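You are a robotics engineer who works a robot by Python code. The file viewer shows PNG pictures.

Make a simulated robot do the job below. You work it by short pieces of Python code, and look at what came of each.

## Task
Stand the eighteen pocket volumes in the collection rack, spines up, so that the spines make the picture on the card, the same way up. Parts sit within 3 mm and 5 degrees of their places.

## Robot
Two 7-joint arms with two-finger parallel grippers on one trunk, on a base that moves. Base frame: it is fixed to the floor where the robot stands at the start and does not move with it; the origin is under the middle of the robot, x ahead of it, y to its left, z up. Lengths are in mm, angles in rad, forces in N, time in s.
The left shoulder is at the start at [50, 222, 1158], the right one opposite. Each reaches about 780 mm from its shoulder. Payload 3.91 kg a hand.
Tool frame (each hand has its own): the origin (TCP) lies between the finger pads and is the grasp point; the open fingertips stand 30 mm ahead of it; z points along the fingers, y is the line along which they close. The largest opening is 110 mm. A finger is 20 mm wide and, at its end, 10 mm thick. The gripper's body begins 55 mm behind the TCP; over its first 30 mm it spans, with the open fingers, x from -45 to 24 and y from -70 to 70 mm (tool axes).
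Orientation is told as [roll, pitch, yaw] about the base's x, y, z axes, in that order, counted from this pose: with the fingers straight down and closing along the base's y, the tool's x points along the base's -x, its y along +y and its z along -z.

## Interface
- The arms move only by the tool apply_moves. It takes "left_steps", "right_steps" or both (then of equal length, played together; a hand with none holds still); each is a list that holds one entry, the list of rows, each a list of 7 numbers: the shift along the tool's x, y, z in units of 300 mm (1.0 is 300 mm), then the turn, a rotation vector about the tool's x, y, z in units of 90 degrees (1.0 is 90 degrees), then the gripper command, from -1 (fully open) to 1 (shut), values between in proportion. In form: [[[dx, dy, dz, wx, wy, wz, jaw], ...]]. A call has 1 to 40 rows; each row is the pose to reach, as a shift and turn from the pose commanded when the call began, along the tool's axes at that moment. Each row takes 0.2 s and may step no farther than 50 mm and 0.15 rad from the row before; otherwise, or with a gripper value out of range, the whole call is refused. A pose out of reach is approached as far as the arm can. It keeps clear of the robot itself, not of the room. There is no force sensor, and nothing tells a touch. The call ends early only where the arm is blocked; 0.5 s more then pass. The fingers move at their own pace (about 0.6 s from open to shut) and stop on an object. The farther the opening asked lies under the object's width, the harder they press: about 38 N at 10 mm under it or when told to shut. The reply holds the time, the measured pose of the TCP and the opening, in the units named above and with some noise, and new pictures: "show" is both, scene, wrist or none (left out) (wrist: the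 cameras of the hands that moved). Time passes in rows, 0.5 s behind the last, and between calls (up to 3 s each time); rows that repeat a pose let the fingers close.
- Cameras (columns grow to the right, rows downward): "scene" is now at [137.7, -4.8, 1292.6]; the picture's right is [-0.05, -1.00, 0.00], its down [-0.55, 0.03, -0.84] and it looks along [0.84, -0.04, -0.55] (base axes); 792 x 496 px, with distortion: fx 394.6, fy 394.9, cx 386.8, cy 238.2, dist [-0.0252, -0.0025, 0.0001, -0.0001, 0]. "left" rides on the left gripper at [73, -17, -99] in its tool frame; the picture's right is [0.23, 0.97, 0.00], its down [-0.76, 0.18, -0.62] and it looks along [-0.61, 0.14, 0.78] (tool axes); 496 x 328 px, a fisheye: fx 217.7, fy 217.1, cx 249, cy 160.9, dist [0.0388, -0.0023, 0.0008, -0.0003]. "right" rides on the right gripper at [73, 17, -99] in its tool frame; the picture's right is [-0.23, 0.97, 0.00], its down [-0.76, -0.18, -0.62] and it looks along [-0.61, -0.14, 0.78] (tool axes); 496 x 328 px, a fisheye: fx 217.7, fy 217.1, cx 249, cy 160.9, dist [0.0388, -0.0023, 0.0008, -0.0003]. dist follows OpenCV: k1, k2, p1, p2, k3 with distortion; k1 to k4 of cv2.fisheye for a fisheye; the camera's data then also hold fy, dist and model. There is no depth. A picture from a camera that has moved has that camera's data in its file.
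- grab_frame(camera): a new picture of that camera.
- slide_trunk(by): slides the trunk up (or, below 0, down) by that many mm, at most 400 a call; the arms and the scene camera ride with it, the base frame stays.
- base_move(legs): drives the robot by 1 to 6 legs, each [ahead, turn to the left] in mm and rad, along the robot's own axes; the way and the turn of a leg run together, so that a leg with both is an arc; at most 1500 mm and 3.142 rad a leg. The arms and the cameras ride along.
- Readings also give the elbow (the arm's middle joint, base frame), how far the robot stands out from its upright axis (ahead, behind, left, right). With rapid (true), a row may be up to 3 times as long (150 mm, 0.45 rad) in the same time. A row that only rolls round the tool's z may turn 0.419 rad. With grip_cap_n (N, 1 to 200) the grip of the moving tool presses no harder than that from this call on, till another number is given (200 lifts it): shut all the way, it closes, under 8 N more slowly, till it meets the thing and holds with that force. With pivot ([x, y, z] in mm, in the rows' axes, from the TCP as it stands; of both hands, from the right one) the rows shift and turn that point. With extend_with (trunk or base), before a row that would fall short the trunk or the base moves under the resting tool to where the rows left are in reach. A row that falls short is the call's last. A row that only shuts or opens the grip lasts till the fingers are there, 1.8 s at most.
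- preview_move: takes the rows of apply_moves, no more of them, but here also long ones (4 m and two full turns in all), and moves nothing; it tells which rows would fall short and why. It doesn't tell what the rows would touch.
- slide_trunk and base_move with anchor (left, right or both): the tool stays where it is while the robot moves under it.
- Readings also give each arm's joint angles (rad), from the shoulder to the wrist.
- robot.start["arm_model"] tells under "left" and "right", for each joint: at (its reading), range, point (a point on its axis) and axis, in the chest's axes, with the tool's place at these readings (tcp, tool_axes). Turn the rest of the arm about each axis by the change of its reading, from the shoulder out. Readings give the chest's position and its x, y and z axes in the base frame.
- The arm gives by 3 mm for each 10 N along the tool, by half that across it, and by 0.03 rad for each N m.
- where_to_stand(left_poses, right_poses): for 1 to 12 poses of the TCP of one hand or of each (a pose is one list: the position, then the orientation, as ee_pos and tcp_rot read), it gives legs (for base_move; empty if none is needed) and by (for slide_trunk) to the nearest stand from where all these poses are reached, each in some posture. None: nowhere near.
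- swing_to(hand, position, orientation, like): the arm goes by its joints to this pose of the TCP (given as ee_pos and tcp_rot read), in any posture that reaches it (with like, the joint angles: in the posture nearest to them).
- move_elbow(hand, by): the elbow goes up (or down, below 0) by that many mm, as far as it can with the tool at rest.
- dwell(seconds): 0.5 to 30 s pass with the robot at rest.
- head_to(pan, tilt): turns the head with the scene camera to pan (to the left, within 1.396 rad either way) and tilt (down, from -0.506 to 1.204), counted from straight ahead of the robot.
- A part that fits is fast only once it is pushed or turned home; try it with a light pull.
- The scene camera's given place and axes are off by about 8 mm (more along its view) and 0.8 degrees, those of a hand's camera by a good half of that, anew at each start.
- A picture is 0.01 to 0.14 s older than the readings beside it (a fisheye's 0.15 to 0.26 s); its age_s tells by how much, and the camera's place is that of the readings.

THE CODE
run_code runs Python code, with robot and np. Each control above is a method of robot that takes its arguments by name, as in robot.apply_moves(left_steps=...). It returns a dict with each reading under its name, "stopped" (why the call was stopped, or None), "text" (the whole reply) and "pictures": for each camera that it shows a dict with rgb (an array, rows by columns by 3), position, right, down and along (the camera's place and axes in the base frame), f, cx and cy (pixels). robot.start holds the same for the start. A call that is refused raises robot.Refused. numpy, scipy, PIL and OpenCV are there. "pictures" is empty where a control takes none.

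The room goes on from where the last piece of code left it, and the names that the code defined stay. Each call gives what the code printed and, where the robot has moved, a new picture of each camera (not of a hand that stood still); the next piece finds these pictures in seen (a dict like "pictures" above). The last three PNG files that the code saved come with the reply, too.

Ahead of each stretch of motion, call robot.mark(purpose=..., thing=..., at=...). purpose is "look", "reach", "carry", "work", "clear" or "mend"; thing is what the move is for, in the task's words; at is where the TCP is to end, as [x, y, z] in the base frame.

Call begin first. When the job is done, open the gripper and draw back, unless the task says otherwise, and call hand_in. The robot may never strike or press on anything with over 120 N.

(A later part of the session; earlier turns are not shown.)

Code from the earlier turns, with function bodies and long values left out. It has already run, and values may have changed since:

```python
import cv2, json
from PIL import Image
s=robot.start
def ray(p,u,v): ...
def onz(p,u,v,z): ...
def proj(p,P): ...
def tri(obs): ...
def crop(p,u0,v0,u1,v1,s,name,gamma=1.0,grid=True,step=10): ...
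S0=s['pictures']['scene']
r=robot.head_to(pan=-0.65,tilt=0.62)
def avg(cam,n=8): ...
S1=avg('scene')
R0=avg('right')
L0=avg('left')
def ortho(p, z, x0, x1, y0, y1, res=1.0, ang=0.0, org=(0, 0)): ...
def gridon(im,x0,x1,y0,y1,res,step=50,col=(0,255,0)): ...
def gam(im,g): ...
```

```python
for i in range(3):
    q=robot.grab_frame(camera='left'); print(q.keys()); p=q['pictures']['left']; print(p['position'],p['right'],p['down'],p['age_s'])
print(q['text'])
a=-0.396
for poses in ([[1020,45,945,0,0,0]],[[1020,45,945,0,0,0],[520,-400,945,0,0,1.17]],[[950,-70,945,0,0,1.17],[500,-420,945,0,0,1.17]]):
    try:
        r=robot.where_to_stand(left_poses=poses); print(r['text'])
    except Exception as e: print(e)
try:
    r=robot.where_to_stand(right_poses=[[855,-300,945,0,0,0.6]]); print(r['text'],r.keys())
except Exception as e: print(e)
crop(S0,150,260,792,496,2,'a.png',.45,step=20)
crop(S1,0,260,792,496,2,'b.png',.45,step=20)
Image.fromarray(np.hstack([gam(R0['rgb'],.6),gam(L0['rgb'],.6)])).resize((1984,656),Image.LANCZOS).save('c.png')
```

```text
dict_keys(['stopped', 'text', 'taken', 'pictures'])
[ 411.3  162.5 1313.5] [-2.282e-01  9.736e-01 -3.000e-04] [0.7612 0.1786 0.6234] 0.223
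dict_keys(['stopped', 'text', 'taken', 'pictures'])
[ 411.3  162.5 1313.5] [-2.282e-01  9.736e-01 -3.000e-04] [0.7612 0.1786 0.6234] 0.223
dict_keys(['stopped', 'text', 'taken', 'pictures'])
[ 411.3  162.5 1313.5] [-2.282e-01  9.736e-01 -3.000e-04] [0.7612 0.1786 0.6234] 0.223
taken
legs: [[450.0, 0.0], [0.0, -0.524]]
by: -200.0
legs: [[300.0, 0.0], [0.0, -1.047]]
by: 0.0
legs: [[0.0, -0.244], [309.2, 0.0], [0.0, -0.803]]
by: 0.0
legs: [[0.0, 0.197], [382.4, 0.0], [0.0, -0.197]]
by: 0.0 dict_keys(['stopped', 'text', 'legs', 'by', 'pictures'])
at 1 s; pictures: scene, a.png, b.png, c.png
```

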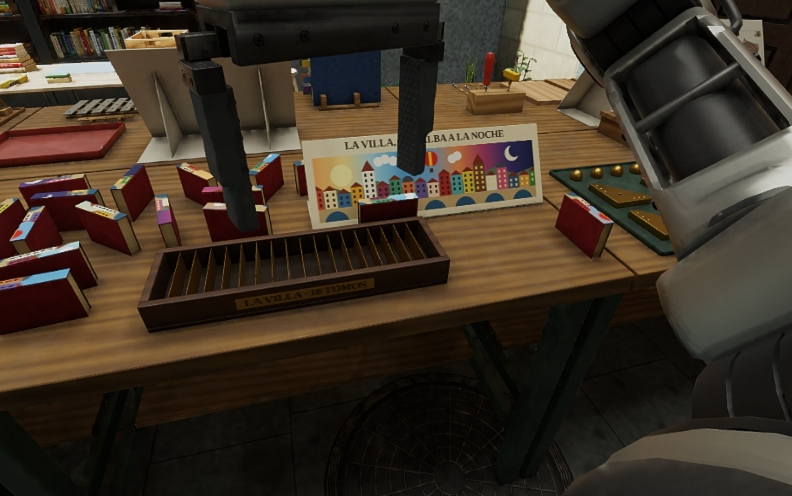

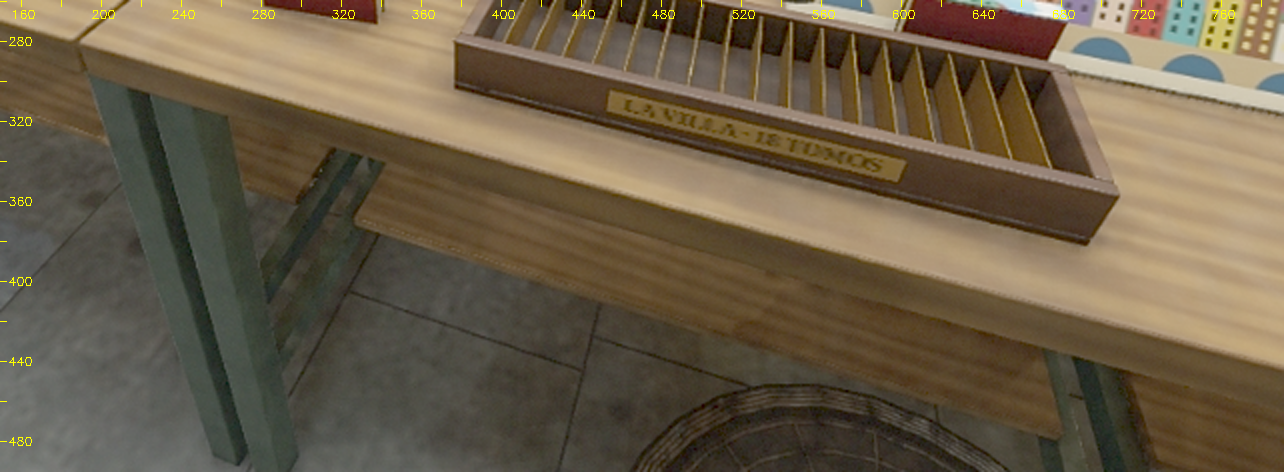

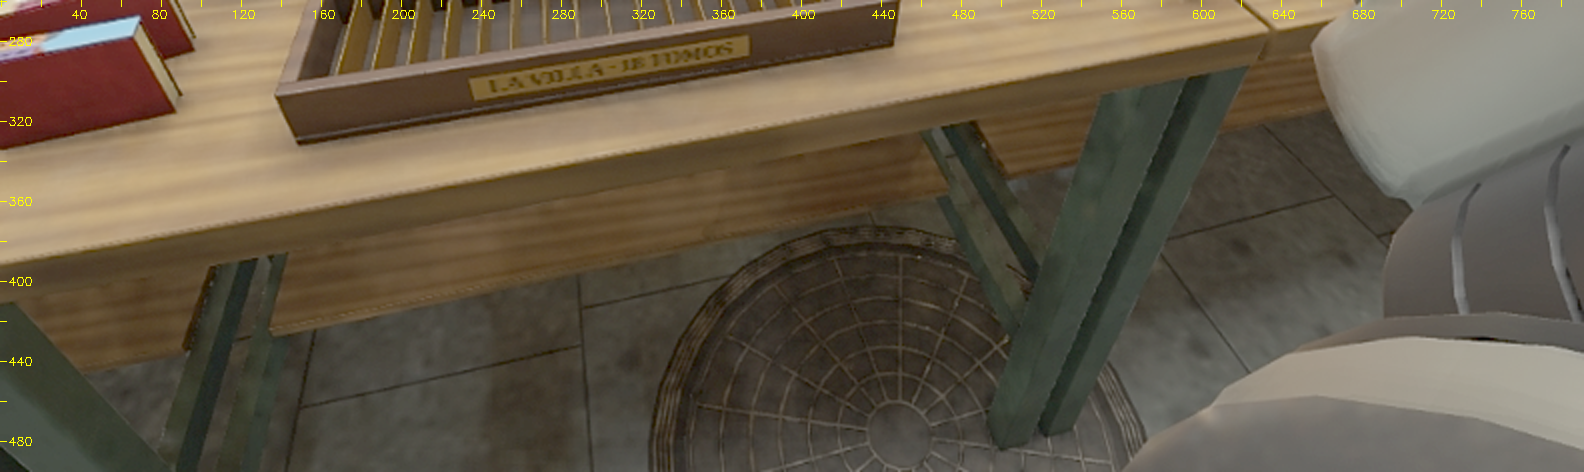

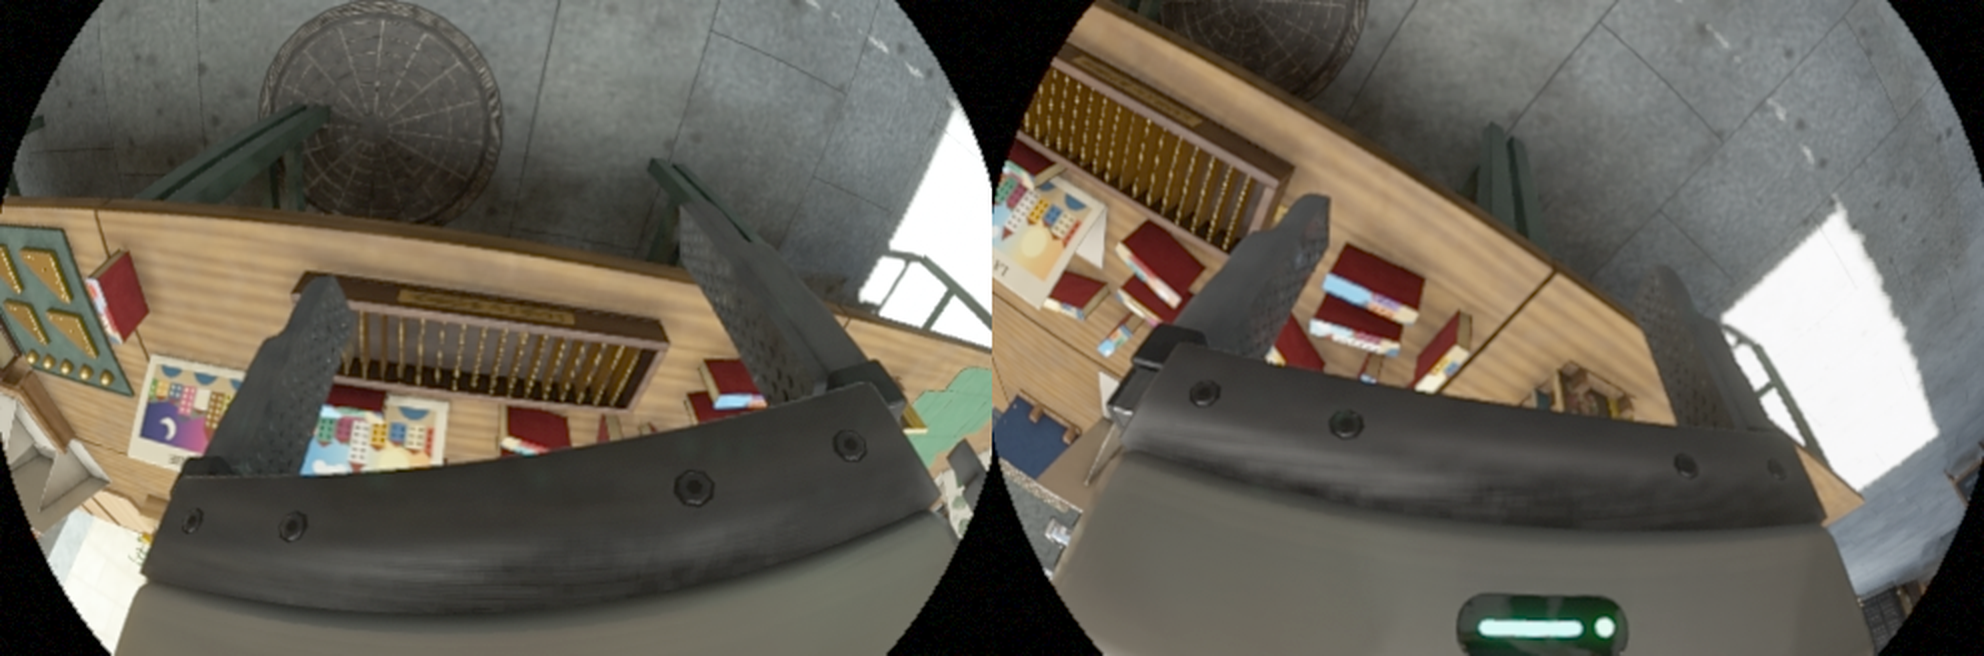

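```python
A0=-0.396
def wu(P): 
    P=np.asarray(P,float); c,s_=np.cos(A0),np.sin(A0); return np.array([P[0]*c+P[1]*s_,-P[0]*s_+P[1]*c])
def xy(w,u):
    c,s_=np.cos(A0),np.sin(A0); return np.array([w*c-u*s_,w*s_+u*c])
def endpose(legs,x=1.2,y=.7,h=.003):
    for d,t in legs:
        if abs(t)<1e-9: x+=d*np.cos(h);y+=d*np.sin(h)
        else:
            R=d/t; x+=R*(np.sin(h+t)-np.sin(h)); y+=-R*(np.cos(h+t)-np.cos(h)); h+=t
    return x,y,h
import time
for w in (850,950,1000,1050,1100,1200):
    t=time.time()
    r=robot.where_to_stand(left_poses=[[*xy(w,220),945,0,0,A0]],right_poses=[[*xy(w,-220),945,0,0,A0]])
    if r.get('legs') is None: print(w,r['text']); continue
    e=endpose(r['legs']); print(w,r['legs'],r['by'],wu(e[:2]).round(),round(e[2]-A0,2),time.time()-t)
```

```text
850 [[0.0, -0.644], [375.0, 0.0], [0.0, 0.382]] 0.0 [365. -90.] 0.14 0.6990547180175781
950 [[0.0, -0.38], [403.9, 0.0], [0.0, 0.119]] -200.0 [405.   9.] 0.14 0.4682352542877197
1000 legs: None
by: None
1050 legs: None
by: None
1100 legs: None
by: None
1200 legs: None
by: None
at 1 s; pictures: scene
```

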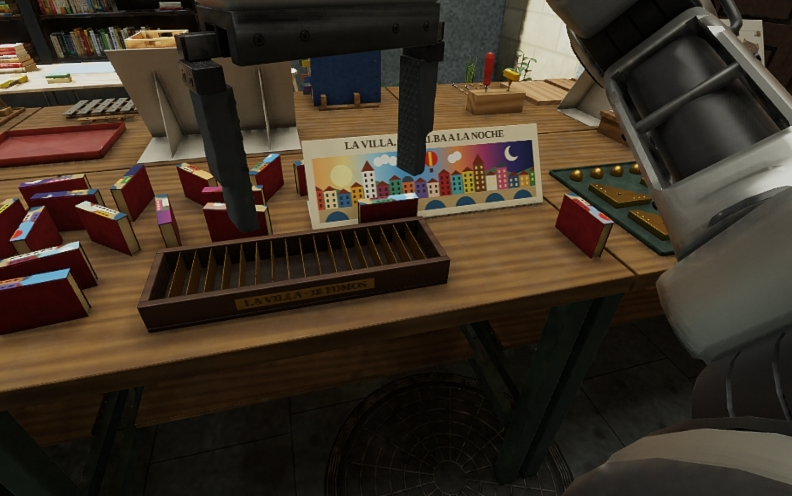

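```python
robot.mark(purpose='look',thing='room between the base and the table',at=[300,-162,1194])
r=robot.head_to(pan=0.0,tilt=1.2); S2=r['pictures']['scene']; print({k:v for k,v in S2.items() if k!='rgb'})
crop(S2,0,0,792,496,2,'a.png',.55,step=20)
```

```text
{'position': array([  99.8,   -0. , 1242. ]), 'right': array([-9.e-04, -1.e+00,  0.e+00]), 'down': array([-9.314e-01,  8.000e-04, -3.639e-01]), 'along': array([ 3.639e-01, -3.000e-04, -9.314e-01]), 'f': 394.6, 'cx': 386.8, 'cy': 238.2, 'fy': 394.9, 'dist': array([-0.0252, -0.0025,  0.0001, -0.0001,  0.    ]), 'model': 'radial', 'age_s': 0.037}
at 3 s; pictures: scene, a.png
```

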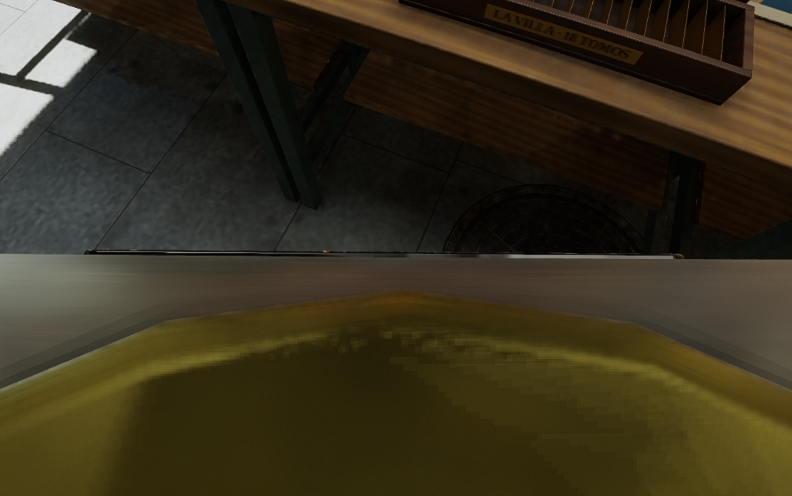

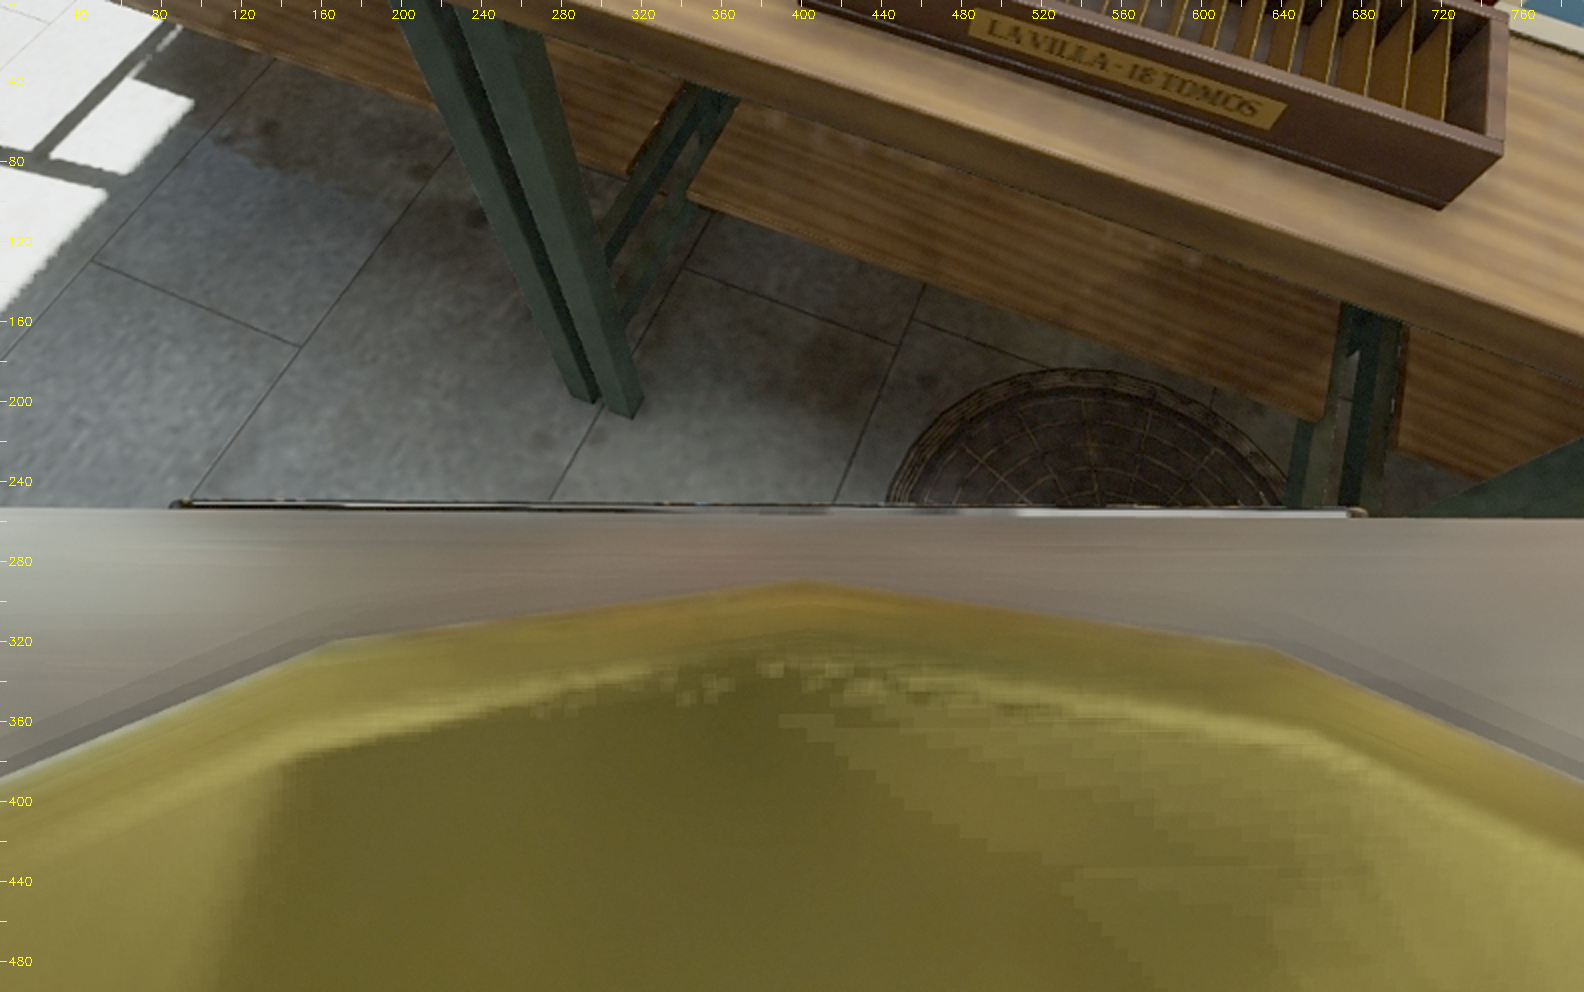

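```python
X,e=tri([(S0,327,369),(S2,343,98),(S1,134,426)]);print('shelf L',X,wu(X),e)
X,e=tri([(S0,679,479),(S2,662,210),(S1,468,357)]);print('shelf R',X,wu(X),e)
X=onz(S2,316,209,0);print('leg L',X,wu(X))
X=onz(S1,500,484,0);print('leg R',X,wu(X))
for z in (1300,1100,945,750,600):
  for w in (700,800,850,900,925,950,975):
    r=robot.where_to_stand(left_poses=[[*xy(w,220),z,0,0,A0]],right_poses=[[*xy(w,-220),z,0,0,A0]])
    if r.get('legs') is None: print(z,w,None); continue
    e=endpose(r['legs']); print(z,w,r['by'],wu(e[:2]).round(),round(e[2]-A0,2))
```

```text
shelf L [958.313407   140.99118054 271.0445436 ] [829.76610515 499.73123754] [array([ 0.8, -0.1]), array([-2. , -4.1]), array([3. , 3.5])]
shelf R [ 487.18483566 -609.51176817  464.64135737] [ 684.58981148 -374.42015125] [array([0.5, 2.1]), array([-1.1, -7.1]), array([4. , 3.4])]
leg L [694.38938861 246.11181194   0.        ] [545.71853931 494.91304573]
leg R [ 331.36160273 -652.07414254    0.        ] [ 557.24316371 -473.79452891]
1300 700 0.0 [365. -90.] 0.14
1300 800 0.0 [365. -90.] 0.14
1300 850 None
1300 900 None
1300 925 None
1300 950 None
1300 975 None
1100 700 0.0 [306.  49.] 0.4
1100 800 0.0 [336. -21.] 0.14
1100 850 0.0 [365. -90.] 0.14
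1100 900 0.0 [365. -90.] 0.14
1100 925 None
1100 950 None
1100 975 None
945 700 0.0 [306.  49.] 0.4
945 800 0.0 [336. -21.] 0.14
945 850 0.0 [365. -90.] 0.14
945 900 -200.0 [405.   9.] 0.14
945 925 -200.0 [405.   9.] 0.14
945 950 -200.0 [405.   9.] 0.14
945 975 None
750 700 0.0 [336. -21.] 0.4
750 800 -100.0 [336. -21.] 0.14
750 850 -200.0 [375.  78.] 0.14
750 900 -200.0 [405.   9.] 0.14
750 925 -200.0 [405.   9.] 0.14
750 950 -200.0 [405.   9.] 0.14
750 975 -200.0 [405.   9.] 0.14
600 700 -200.0 [306.  49.] 0.4
600 800 -200.0 [365. -90.] 0.14
600 850 -200.0 [405.   9.] 0.14
600 900 -200.0 [405.   9.] 0.14
600 925 -200.0 [405.   9.] 0.14
600 950 -200.0 [405.   9.] 0.14
600 975 None
at 3 s; pictures: scene
```

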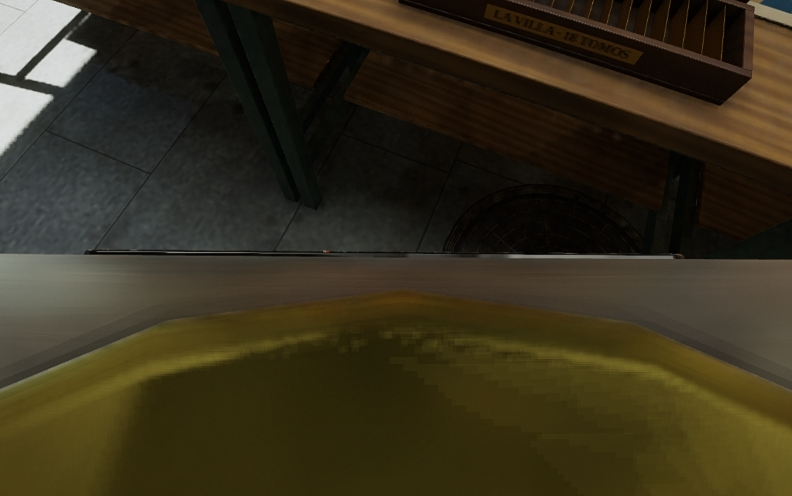

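```python
from scipy.optimize import least_squares
from scipy.spatial.transform import Rotation as Rot
PIC={'S0':dict(S0,cam='scene'),'S1':dict(S1,cam='scene'),'S2':dict(S2,cam='scene'),'R0':dict(R0,cam='right'),'L0':dict(L0,cam='left')}
P={'scene':np.zeros(6),'left':np.zeros(6),'right':np.zeros(6),'zt':np.array([872.]),'dim':np.array([102.,19.,72.]),
   'rack':np.array([573.,-240.,A0]),'rdim':np.array([120.,435.,45.])}
init={3:(800,192,-26.6),8:(705,98,-106),5:(765,82,-98),13:(940,140,148.6),9:(873,90,164),16:(1022,52,78.5),17:(948,38,64),4:(846,-9,27),18:(956,-65,-32),15:(790,-93,170),1:(902,-177,-162),14:(787,-210,58.6),11:(725,-191,51.6),7:(853,-297,-52),6:(588,-414,-109),10:(370,-686,158),2:(800,-400,-118)}
for k,v in init.items(): P['b%d'%k]=np.array([v[0],v[1],np.radians(v[2])])
def cor(name,P):
    p=PIC[name]; d=P[p['cam']]
    R=np.stack([p['right'],p['down'],p['along']],1); U,_,Vt=np.linalg.svd(R); R=U@Vt
    pos=np.array(p['position'],float)+R@d[:3]; R=R@Rot.from_rotvec(d[3:]).as_matrix()
    if 'n_'+name in P:
        n=P['n_'+name]; pos=pos+n[:3]; R=Rot.from_rotvec(n[3:]).as_matrix()@R
    q=dict(p); q['position']=pos;q['right'],q['down'],q['along']=R.T; return q
def bpt(P,key,abc):
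    b=P[key]; D=P['dim'] if key!='rack' else P['rdim']; abc=np.asarray(abc,float)
    c,s_=np.cos(b[2]),np.sin(b[2]); a=abc[...,0]*D[0]/2; t=abc[...,1]*D[1]/2
    return np.stack([b[0]+a*c-t*s_,b[1]+a*s_+t*c,P['zt'][0]+abc[...,2]*D[2]],-1)
OBS=[]
def add(name,fr,k,long,pts):
    u0,v0,sc=fr; key='rack' if k=='rack' else 'b%d'%k; b=P[key]
    e1=np.array([np.cos(b[2]),np.sin(b[2])]); e2=np.array([-e1[1],e1[0]])
    vd=b[:2]-np.array([137,-5.]); vd/=np.linalg.norm(vd)
    for lab,(x,y) in pts.items():
        f=1 if lab[0]=='f' else -1; l=1 if lab[1]=='l' else -1; c=0 if len(lab)>2 else 1
        if long: sg=np.sign(e1@vd); abc=(f*sg,l*sg,c)
        else: sg=np.sign(e2@vd); abc=(-l*sg,f*sg,c)
        OBS.append((name,key,abc,np.array([u0+x/sc-.5,v0+y/sc-.5])))
f=(230,140,5)
add('S0',f,8,0,dict(nl=(234,441),nr=(533,486),fr=(553,455),fl=(257,413),nlb=(258,614),nrb=(543,659)))
add('S0',f,3,1,dict(nl=(69,382),nr=(112,390),fr=(281,266),fl=(237,260),nrb=(143,558)))
add('S0',f,5,0,dict(nl=(303,369),nr=(594,382),fr=(607,356),fl=(317,340),nrb=(603,548)))
add('S0',f,4,1,dict(nl=(752,312),nr=(794,300),fr=(668,202),fl=(621,209),nlb=(752,472)))
add('S0',f,15,1,dict(nl=(903,382),nr=(958,381),fr=(966,256),fl=(915,255)))
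add('S0',f,18,1,dict(nl=(757,180),nr=(795,186),fr=(901,109),fl=(867,102),nrb=(793,333),frb=(895,248)))
add('S0',f,9,1,dict(nl=(388,286),nr=(437,290),fr=(527,180),fl=(483,175)))
add('S0',f,13,1,dict(nl=(267,208),nr=(302,213),fr=(447,130),fl=(417,122)))
add('S0',f,16,0,dict(nl=(457,88),nr=(678,103),fr=(685,92),fl=(468,74)))
add('S0',f,17,0,dict(nl=(484,141),nr=(697,179),fr=(714,167),fl=(503,126)))
add('S0',f,1,1,dict(nl=(1141,240),nr=(1181,234),fr=(1062,139),fl=(1028,146),flb=(1016,289)))
add('S0',f,14,0,dict(nl=(1107,288),nr=(1375,353),fr=(1390,332),fl=(1125,269)))
add('S0',f,11,0,dict(nl=(1097,365),nr=(1367,462),fr=(1390,440),fl=(1123,344)))
add('S0',f,7,1,dict(nl=(1324,260),nr=(1358,275),fr=(1503,202),fl=(1467,190),frb=(1472,351)))
add('S0',f,'rack',1,dict(nl=(736,702),fl=(868,490)))
add('S0',(150,260,2),'rack',1,dict(nlb=(455,87),nr=(1119,195),nrb=(1088,243),fr=(1064,66)))
f=(0,140,5)
add('S1',f,4,1,dict(nl=(583,402),nr=(636,371),fr=(431,305),fl=(376,329),nlb=(657,579),nrb=(705,550),flb=(457,503)))
add('S1',f,18,1,dict(nl=(552,244),nr=(606,245),fr=(719,124),fl=(676,125),nrb=(669,406),frb=(771,274)))
add('S1',f,15,1,dict(nl=(794,424),nr=(858,416),fr=(835,271),fl=(776,277)))
add('S1',f,9,1,dict(nl=(48,506),nr=(126,499),fr=(223,329),fl=(160,333)))
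add('S1',f,16,0,dict(nl=(95,237),nr=(419,187),fr=(424,169),fl=(103,217)))
add('S1',f,17,0,dict(nl=(152,293),nr=(477,268),fr=(492,246),fl=(172,267)))
add('S1',f,1,1,dict(nl=(1037,198),fr=(927,114),fl=(884,126),flb=(927,284)))
add('S1',f,7,1,dict(nr=(1281,171),fr=(1398,71),fl=(1358,67),frb=(1420,220)))
add('S1',f,8,0,dict(nr=(333,689),fr=(350,640)))
add('S1',f,5,0,dict(nr=(393,541),fr=(394,506),nrb=(487,726)))
add('S1',f,'rack',1,dict(fl=(788,550)))
add('S1',(0,260,2),'rack',1,dict(nl=(276,96),nlb=(298,144),nrb=(893,45)))
add('S1',(0,0,2),'rack',1,dict(nr=(900,519),fr=(846,434)))
add('S1',(285,110,6),6,0,dict(nl=(452,572),nr=(799,528),fr=(782,497),fl=(438,540)))
add('S1',(0,0,2),10,1,dict(fl=(1128,391),nl=(1207,449),nr=(1226,445),fr=(1146,386),flb=(1111,452),nlb=(1185,516)))
add('S2',(0,0,2),'rack',1,dict(nr=(1504,154),nrb=(1441,210)))
f=(0,60,7)
add('L0',f,8,0,dict(nr=(1177,539),fr=(1156,584),nrb=(1242,430)))
add('L0',f,5,0,dict(nr=(1120,699),fr=(1111,740)))
add('L0',f,11,0,dict(nr=(448,428),fr=(431,457),nl=(662,627),fl=(641,658),nrb=(549,347),nlb=(747,516)))
add('L0',f,7,1,dict(fr=(369,803),fl=(406,829),nr=(457,720),nl=(489,750)))
add('L0',f,'rack',1,dict(nl=(1000,222),nlb=(1061,163)))
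add('L0',f,2,0,dict(nl=(318,660),fl=(322,695),nlb=(400,570)))
add('L0',(0,0,4),8,0,dict(nl=(851,622),fl=(843,648),nlb=(865,555)))
add('L0',(0,0,4),3,1,dict(nr=(927,690),nl=(956,706),nrb=(935,622)))
add('S1',(285,110,6),2,0,dict(nl=(72,337),fl=(50,315),nlb=(93,520)))
f=(0,80,4)
add('R0',f,10,1,dict(nr=(171,238),nl=(190,233),fl=(245,364),fr=(226,366),nlb=(258,185),flb=(298,302)))
add('R0',f,'rack',1,dict(nl=(1337,368),fl=(1268,504),nlb=(1319,319),nr=(582,265),nrb=(611,223)))
add('R0',f,8,0,dict(nr=(1437,472),nrb=(1407,398)))
SIG={'scene':np.array([4,4,6,.008,.008,.008]),'left':np.array([2.5,2.5,3,.005,.005,.005]),'right':np.array([2.5,2.5,3,.005,.005,.005])}
def solve(P,keys,fun,loss='soft_l1',nfev=40):
    sz=[len(P[k]) for k in keys]; ix=np.cumsum([0]+sz)
    def un(x):
        Q=dict(P)
        for k,a,b in zip(keys,ix[:-1],ix[1:]): Q[k]=x[a:b]
        return Q
    r=least_squares(lambda x:fun(un(x)),np.concatenate([P[k] for k in keys]),loss=loss,x_scale='jac',max_nfev=nfev)
    J=r.jac; sd=np.sqrt(np.diag(np.linalg.pinv(J.T@J)))
    return un(r.x),un(sd),r
def res0(Q):
    C={n:cor(n,Q) for n in PIC}
    o=[(proj(C[n],bpt(Q,k,abc))-uv)/.5 for n,k,abc,uv in OBS]
    return np.concatenate(o+[Q[c]/SIG[c] for c in SIG])
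P,sd,r=solve(P,list(P),res0)
np.set_printoptions(precision=3,suppress=True,linewidth=160)
for k in P: print(k,P[k],sd[k], wu(P[k][:2]).round() if k[0]=='b' or k=='rack' else '')
e=r.fun[:2*len(OBS)].reshape(-1,2)*.5; print(np.sqrt((e**2).mean()))
for o,x in zip(OBS,e):
    if np.abs(x).max()>1.2: print(o,x)
```

```text
scene [-2.704 12.589 -9.534  0.015  0.016 -0.01 ] [1.199 1.207 1.447 0.002 0.001 0.001] 
left [-0.554  1.301 -4.589 -0.003 -0.002  0.001] [1.649 2.645 3.441 0.005 0.003 0.002] 
right [-0.838 -1.488  8.586  0.002  0.005 -0.001] [2.064 2.274 2.718 0.004 0.003 0.002] 
zt [869.552] [5.341] 
dim [107.698  19.217  71.603] [1.187 0.326 0.817] 
rack [ 568.1   -246.131   -0.396] [5.579 2.853 0.002] [619.  -8.]
rdim [128.961 436.956  46.56 ] [1.782 4.653 0.737] 
b3 [799.377 184.504  -0.413] [8.02  2.537 0.011] [666. 479.]
b8 [702.673  93.842  -1.851] [6.921 1.724 0.008] [612. 358.]
b5 [763.657  77.623  -1.705] [7.63  1.707 0.015] [675. 366.]
b13 [946.732 134.207   2.626] [9.715 2.364 0.016] [822. 489.]
b9 [878.674  85.021   2.868] [8.871 1.879 0.007] [778. 417.]
b16 [1039.437   45.265    1.357] [10.622  1.952  0.018] [942. 443.]
b17 [959.996  29.97    1.116] [9.745 1.808 0.014] [874. 398.]
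b4 [852.359 -15.696   0.489] [8.558 1.595 0.007] [792. 314.]
b18 [970.93  -76.868  -0.552] [9.845 1.9   0.007] [925. 304.]
b15 [ 796.209 -103.095    2.983] [8.008 1.859 0.006] [774. 212.]
b1 [ 917.069 -191.261   -2.848] [9.315 2.582 0.009] [920. 177.]
b14 [ 798.847 -225.114    1.008] [8.092 2.79  0.019] [824. 100.]
b11 [ 727.509 -204.252    0.842] [7.231 2.538 0.012] [750.  92.]
b7 [ 870.393 -317.685   -0.883] [8.885 3.697 0.009] [926.  43.]
b6 [ 595.346 -434.902   -1.949] [5.977 4.743 0.016] [ 717. -172.]
b10 [ 363.712 -703.199    2.748] [3.674 7.527 0.012] [ 607. -508.]
b2 [ 822.539 -421.611   -1.663] [9.216 4.731 0.07 ] [922. -72.]
0.442256658561461
('S0', 'b7', (np.float64(-1.0), np.float64(-1.0), 1), array([501.1, 194.5])) [ 1.486 -0.117]
('S1', 'b15', (np.float64(1.0), np.float64(1.0), 1), array([171.1, 222.7])) [ 0.085 -1.328]
('S1', 'b9', (np.float64(-1.0), np.float64(-1.0), 1), array([ 31.5, 206.1])) [0.005 1.204]
('S1', 'b10', (np.float64(-1.0), np.float64(-1.0), 1), array([563.5, 195. ])) [ 0.467 -1.444]
('S1', 'b10', (np.float64(1.0), np.float64(-1.0), 0), array([592. , 257.5])) [-1.613  0.288]
('L0', 'b11', (np.float64(-1.0), np.float64(1.0), 0), array([ 77.929, 109.071])) [ 1.506 -1.689]
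('L0', 'b3', (np.float64(-1.0), np.float64(-1.0), 0), array([233.25, 155.  ])) [-0.055 -1.232]
('R0', 'b10', (np.float64(1.0), np.float64(-1.0), 1), array([ 47.  , 137.75])) [0.425 1.22 ]
('R0', 'b10', (np.float64(1.0), np.float64(-1.0), 0), array([ 64.  , 125.75])) [-0.288 -1.57 ]
('R0', 'rack', (np.float64(1.0), np.float64(1.0), 1), array([316.5, 205.5])) [-1.314  0.9  ]
at 3 s; pictures: none, as the robot has not moved
```

```python
C={n:cor(n,P) for n in PIC}
def cp(fr,x,y): return (fr[0]+x/fr[2]-.5,fr[1]+y/fr[2]-.5)
def show(lab,obs):
    X,e=tri([(C[n],*uv) for n,uv in obs]); print(lab,X.round(),wu(X).round(),e); return X
show('card top-left',[('S1',cp((285,110,6),98,186)),('L0',cp((0,60,7),166,664))])
show('card bot-left',[('S1',cp((285,110,6),165,717)),('L0',cp((0,60,7),399,300)),('R0',cp((0,80,4),899,485))])
show('card top-right',[('S1',cp((285,110,6),1508,79)),('R0',cp((0,80,4),256,593))])
show('card bot-right',[('S1',cp((285,110,6),1549,552)),('R0',cp((0,80,4),303,390))])
print('card foot back',wu(onz(C['L0'],*cp((0,60,7),388,522),P['zt'][0])))
for lab,uv in (('beige foot L',(403,158)),('beige foot R',(540,175)),('table far edge',(345,154)),('box',(274,168)),('bookstand',(187,237)),('bookstand far',(238,198))):
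    print(lab,wu(onz(C['S0'],*uv,P['zt'][0])).round())
show('beige top-left',[('S0',(410,62.5)),('S1',(104.5,50))])
for uv in ((191,281),(400,339),(780,441)): print('edge',wu(onz(C['S0'],*uv,P['zt'][0])).round())
for uv in ((633,276),(0,390)): print('edge',wu(onz(C['S1'],*uv,P['zt'][0])).round())
AM=robot.start['arm_model']
def rotm(ax,t):
    x,y,z=ax;c,s_=np.cos(t),np.sin(t);K=np.array([[0,-z,y],[z,0,-x],[-y,x,0]]);return np.eye(3)+s_*K+(1-c)*K@K
for h in AM:
    AM[h]['ax']=[np.array(a)/np.linalg.norm(a) for a in AM[h]['axis']]
def fk(h,q):
    m=AM[h];R=np.eye(3);t=np.zeros(3);pts=[];axs=[]
    for i in range(7):
        p=np.array(m['point'][i]);a=m['ax'][i];pts.append(R@p+t);axs.append(R@a)
        Ri=rotm(a,q[i]-m['at'][i]); t=t+R@(p-Ri@p);R=R@Ri
    return R@np.array(m['tcp'])+t,R@np.array(m['tool_axes']).T,np.array(pts),np.array(axs)
R00=np.diag([-1.,1,-1])
def Rt(yaw,roll=0,pitch=0): return Rot.from_euler('xyz',[roll,pitch,yaw]).as_matrix()@R00
def ik(h,pos,R,q0,it=60):
    q=np.array(q0,float);lo,hi=np.array(AM[h]['range']).T
    for k in range(it):
        p,Rc,pts,axs=fk(h,q); e=np.r_[pos-p,200*Rot.from_matrix(R@Rc.T).as_rotvec()]
        if np.abs(e).max()<.05: break
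        J=np.vstack([np.cross(axs,p-pts).T,200*axs.T])
        W=np.ones(7)
        for _ in range(3):
            Jw=J*W; dq=W*(Jw.T@np.linalg.solve(Jw@Jw.T+25*np.eye(6),e))
            bad=((q+dq>hi-.03)&(dq>0))|((q+dq<lo+.03)&(dq<0))
            if not (bad&(W>0)).any(): break
            W[bad]=0
        dq*=min(1,.3/max(1e-9,np.abs(dq).max())); q=np.clip(q+dq,lo+.03,hi-.03)
    return q,np.abs(e).max(),pts
for h in AM: print(h,fk(h,s[h+'_joint angles'])[0],np.linalg.norm(np.array(AM[h]['point'][3])-AM[h]['point'][1]),np.linalg.norm(np.array(AM[h]['point'][3])-AM[h]['point'][5]))
print(fk('left',[0,0,0,0,0,0,0])[:3]); print(fk('right',[0,0,0,0,0,0,0])[:3])
```

```text
card top-left [ 754. -353. 1018.] [832. -35.] [array([ 0. , -0.1]), array([ 0., -0.])]
card bot-left [ 674. -318.  877.] [745. -33.] [array([-0.,  1.]), array([-0.3,  0.1]), array([0. , 0.5])]
card top-right [ 569. -815. 1015.] [ 840. -533.] [array([-0.2,  0.2]), array([-0.1,  0.1])]
card bot-right [ 494. -791.  864.] [ 760. -539.] [array([-0.,  0.]), array([-0.,  0.])]
card foot back [874.075 -35.037]
beige foot L [1173.  362.]
beige foot R [1193.  -23.]
table far edge [1140.  533.]
box [969. 668.]
bookstand [604. 630.]
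bookstand far [782. 644.]
beige top-left [1256. -131. 1127.] [1209.  363.] [array([ 0.1, -0.6]), array([0.1, 0.7])]
edge [496. 522.]
edge [495. 153.]
edge [ 493. -302.]
edge [ 492. -536.]
edge [496. 366.]
left [484.917 177.383  57.948] 298.2206733276551 288.68392750549873
right [ 300.57  -162.044   35.028] 298.26119425765063 288.64318803671773
(array([  49.785,  222.309, -775.536]), array([[-1.,  0.,  0.],
       [ 0.,  1.,  0.],
       [-0.,  0., -1.]]), array([[  50.   ,  157.8  ,    0.   ],
       [  50.   ,  222.2  ,    0.   ],
       [  49.96 ,  222.217,  -89.322],
       [  69.946,  222.233, -297.552],
       [  49.888,  222.203, -389.693],
       [  49.803,  222.196, -585.536],
       [  49.752,  222.249, -640.536]]))
(array([  50.069, -222.248, -775.539]), array([[-1., -0., -0.],
       [-0.,  1.,  0.],
       [ 0.,  0., -1.]]), array([[  50.   , -157.8  ,    0.   ],
       [  50.   , -222.2  ,    0.   ],
       [  50.01 , -222.289,  -89.309],
       [  70.067, -222.227, -297.591],
       [  50.019, -222.253, -389.764],
       [  50.039, -222.274, -585.539],
       [  50.035, -222.255, -640.539]]))
at 3 s; pictures: none, as the robot has not moved
```

```python
out=set()
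for z in (960,1040):
  for w in (900,930,960,990):
    for u in (440,300,150,0):
      r=robot.where_to_stand(left_poses=[[*xy(w,u),z,0,0,A0]],right_poses=[[*xy(w-60,u-444),z,0,0,A0]])
      if r.get('legs') is None: print(z,w,u,None); continue
      e=endpose(r['legs']); print(z,w,u,r['by'],wu(e[:2]).round(),round(e[2]-A0,2))
```

```text
960 900 440 -200.0 [415. 176.] -0.12
960 900 300 -200.0 [405.   9.] -0.12
960 900 150 0.0 [365. -90.] -0.12
960 900 0 0.0 [365. -90.] -0.12
960 930 440 -200.0 [415. 176.] -0.12
960 930 300 -200.0 [415. 176.] -0.12
960 930 150 0.0 [365. -90.] -0.12
960 930 0 0.0 [365. -90.] -0.12
960 960 440 -200.0 [415. 176.] -0.12
960 960 300 -200.0 [415. 176.] -0.12
960 960 150 0.0 [365. -90.] -0.12
960 960 0 0.0 [365. -90.] -0.12
960 990 440 -200.0 [415. 176.] -0.12
960 990 300 -200.0 [415. 176.] -0.12
960 990 150 0.0 [365. -90.] -0.12
960 990 0 -200.0 [ 394. -159.] -0.12
1040 900 440 0.0 [346. 147.] -0.12
1040 900 300 0.0 [346. 147.] -0.12
1040 900 150 0.0 [365. -90.] -0.12
1040 900 0 0.0 [365. -90.] -0.12
1040 930 440 0.0 [346. 147.] -0.12
1040 930 300 0.0 [346. 147.] -0.12
1040 930 150 0.0 [365. -90.] -0.12
1040 930 0 0.0 [365. -90.] -0.12
1040 960 440 0.0 [346. 147.] -0.12
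1040 960 300 0.0 [346. 147.] -0.12
1040 960 150 0.0 [365. -90.] -0.12
1040 960 0 0.0 [365. -90.] -0.12
1040 990 440 None
1040 990 300 None
1040 990 150 0.0 [365. -90.] -0.12
1040 990 0 None
at 3 s; pictures: scene
```

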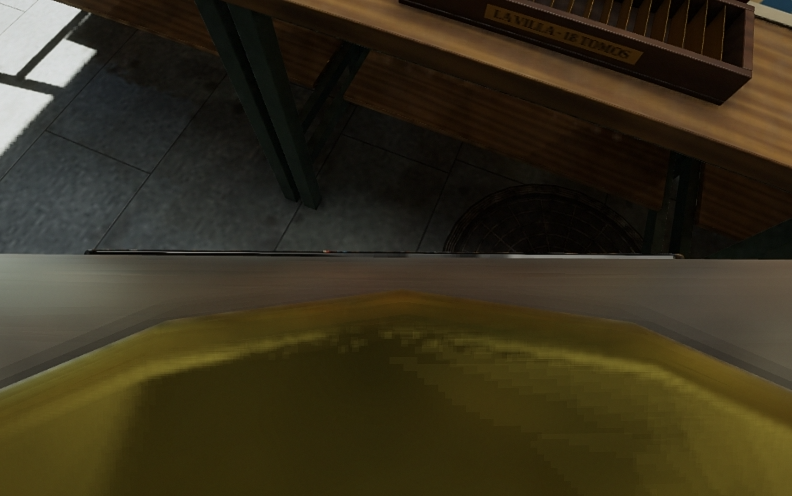

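```python
robot.mark(purpose='reach',thing='pocket volumes on the table',at=[*map(float,xy(650,-87)),1194])
robot.head_to(pan=0.1,tilt=0.9)
r=robot.base_move(legs=[[358,-0.399]]); print(r['text']); RD=r
S3=r['pictures']['scene']; print({k:v for k,v in S3.items() if k!='rgb'})
print(wu(r['robot x, y, heading'][:2]))
crop(S3,0,0,792,496,2,'a.png',.8,step=20)
```

```text
clock: 6.8
left_ee_pos: [863.0, -104.7, 1215.4]
left_tcp_rot: [0.001, -0.001, -0.411]
left_gripper_width: 110.0
left_joint angles: [2.066, 0.51, -1.534, 1.222, -1.239, 1.972, -2.353]
left_elbow: [748.4, 132.9, 1287.8]
right_ee_pos: [558.0, -341.3, 1194.1]
right_tcp_rot: [0.001, 0.0, -0.412]
right_gripper_width: 109.8
right_joint angles: [1.955, 0.763, -1.157, 2.033, -0.967, 2.011, -1.672]
right_elbow: [419.3, -555.1, 1251.9]
trunk travel left (down, up): [-400.0, 82.0]
robot x, y, heading: [347.9, -70.2, -0.409]
stands out: [533.0, 293.0, 414.0, 482.0]
chest position: [347.1, -72.4, 1158.3]
chest axes: [[0.9161, -0.4009, 0.0001], [0.4009, 0.9161, -0.0001], [-0.0001, 0.0001, 1.0]]
head pan, tilt: [0.099, 0.902]
{'position': array([ 461.7, -113.6, 1263.3]), 'right': array([-0.308, -0.951,  0.   ]), 'down': array([-0.746,  0.242, -0.62 ]), 'along': array([ 0.59 , -0.191, -0.784]), 'f': 394.6, 'cx': 386.8, 'cy': 238.2, 'fy': 394.9, 'dist': array([-0.025, -0.003,  0.   , -0.   ,  0.   ]), 'model': 'radial', 'age_s': 0.022}
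[348.055  69.428]
at 7 s; pictures: scene, right, left, a.png
```

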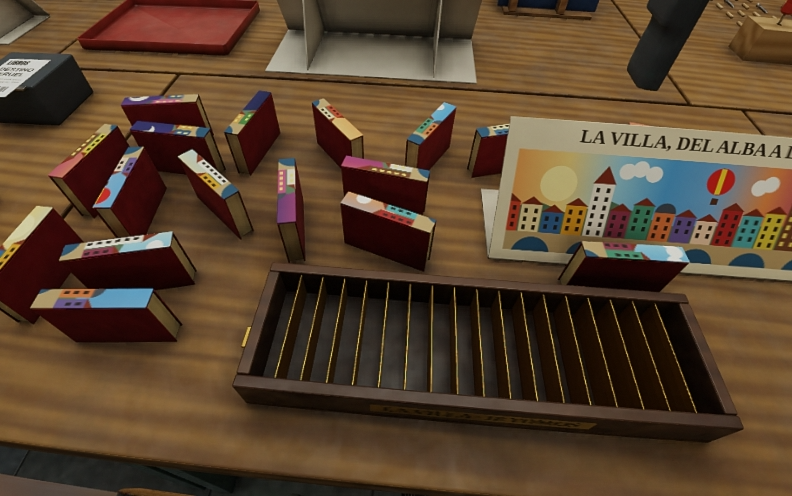

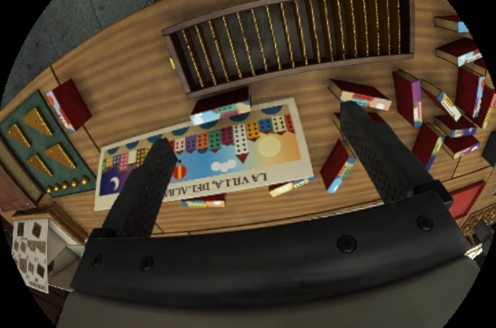

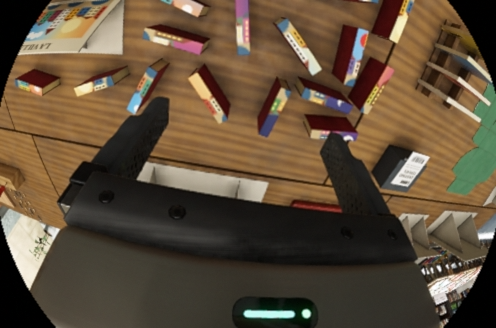

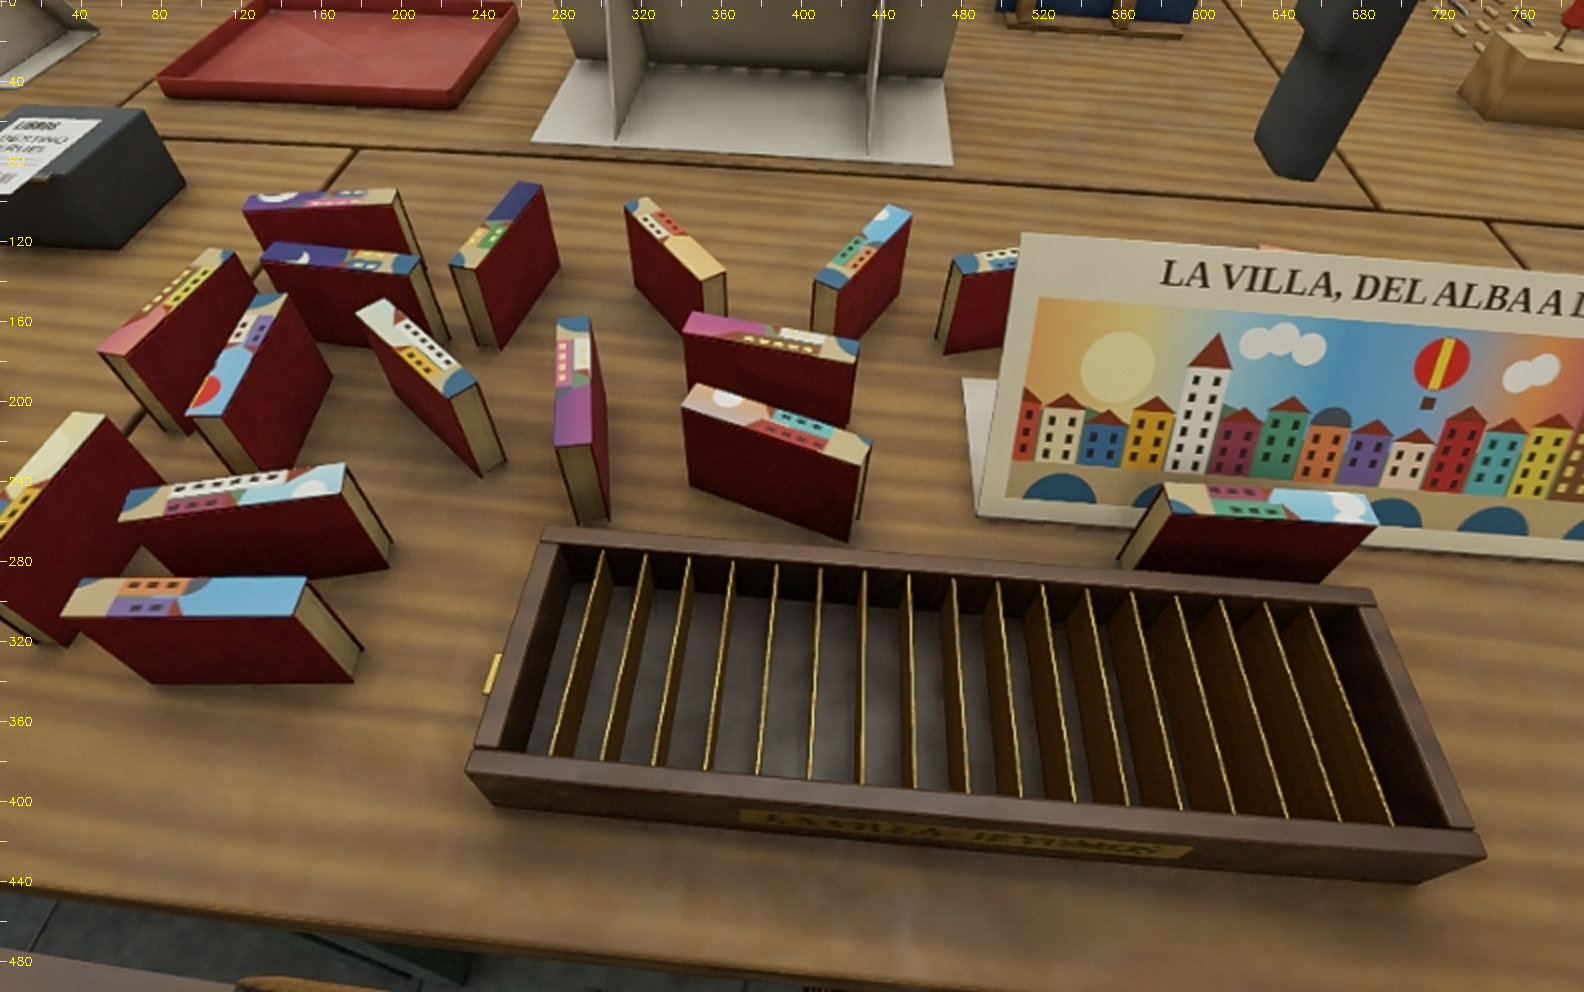

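```python
PIC['S3']=dict(seen['scene'],cam='scene');PIC['R1']=dict(seen['right'],cam='right');PIC['L1']=dict(seen['left'],cam='left')
print(np.abs(seen['scene']['rgb'].astype(int)-S3['rgb']).mean(),seen['scene']['position'],seen['scene']['age_s'])
crop(PIC['R1'],30,0,330,220,5,'a.png',.7)
crop(PIC['L1'],0,0,430,160,4,'b.png',.7)
crop(PIC['S3'],220,250,490,430,6,'c.png',.55)
```

```text
0.7924201694362984 [ 461.7 -113.6 1263.3] 0.022
at 7 s; pictures: a.png, b.png, c.png
```

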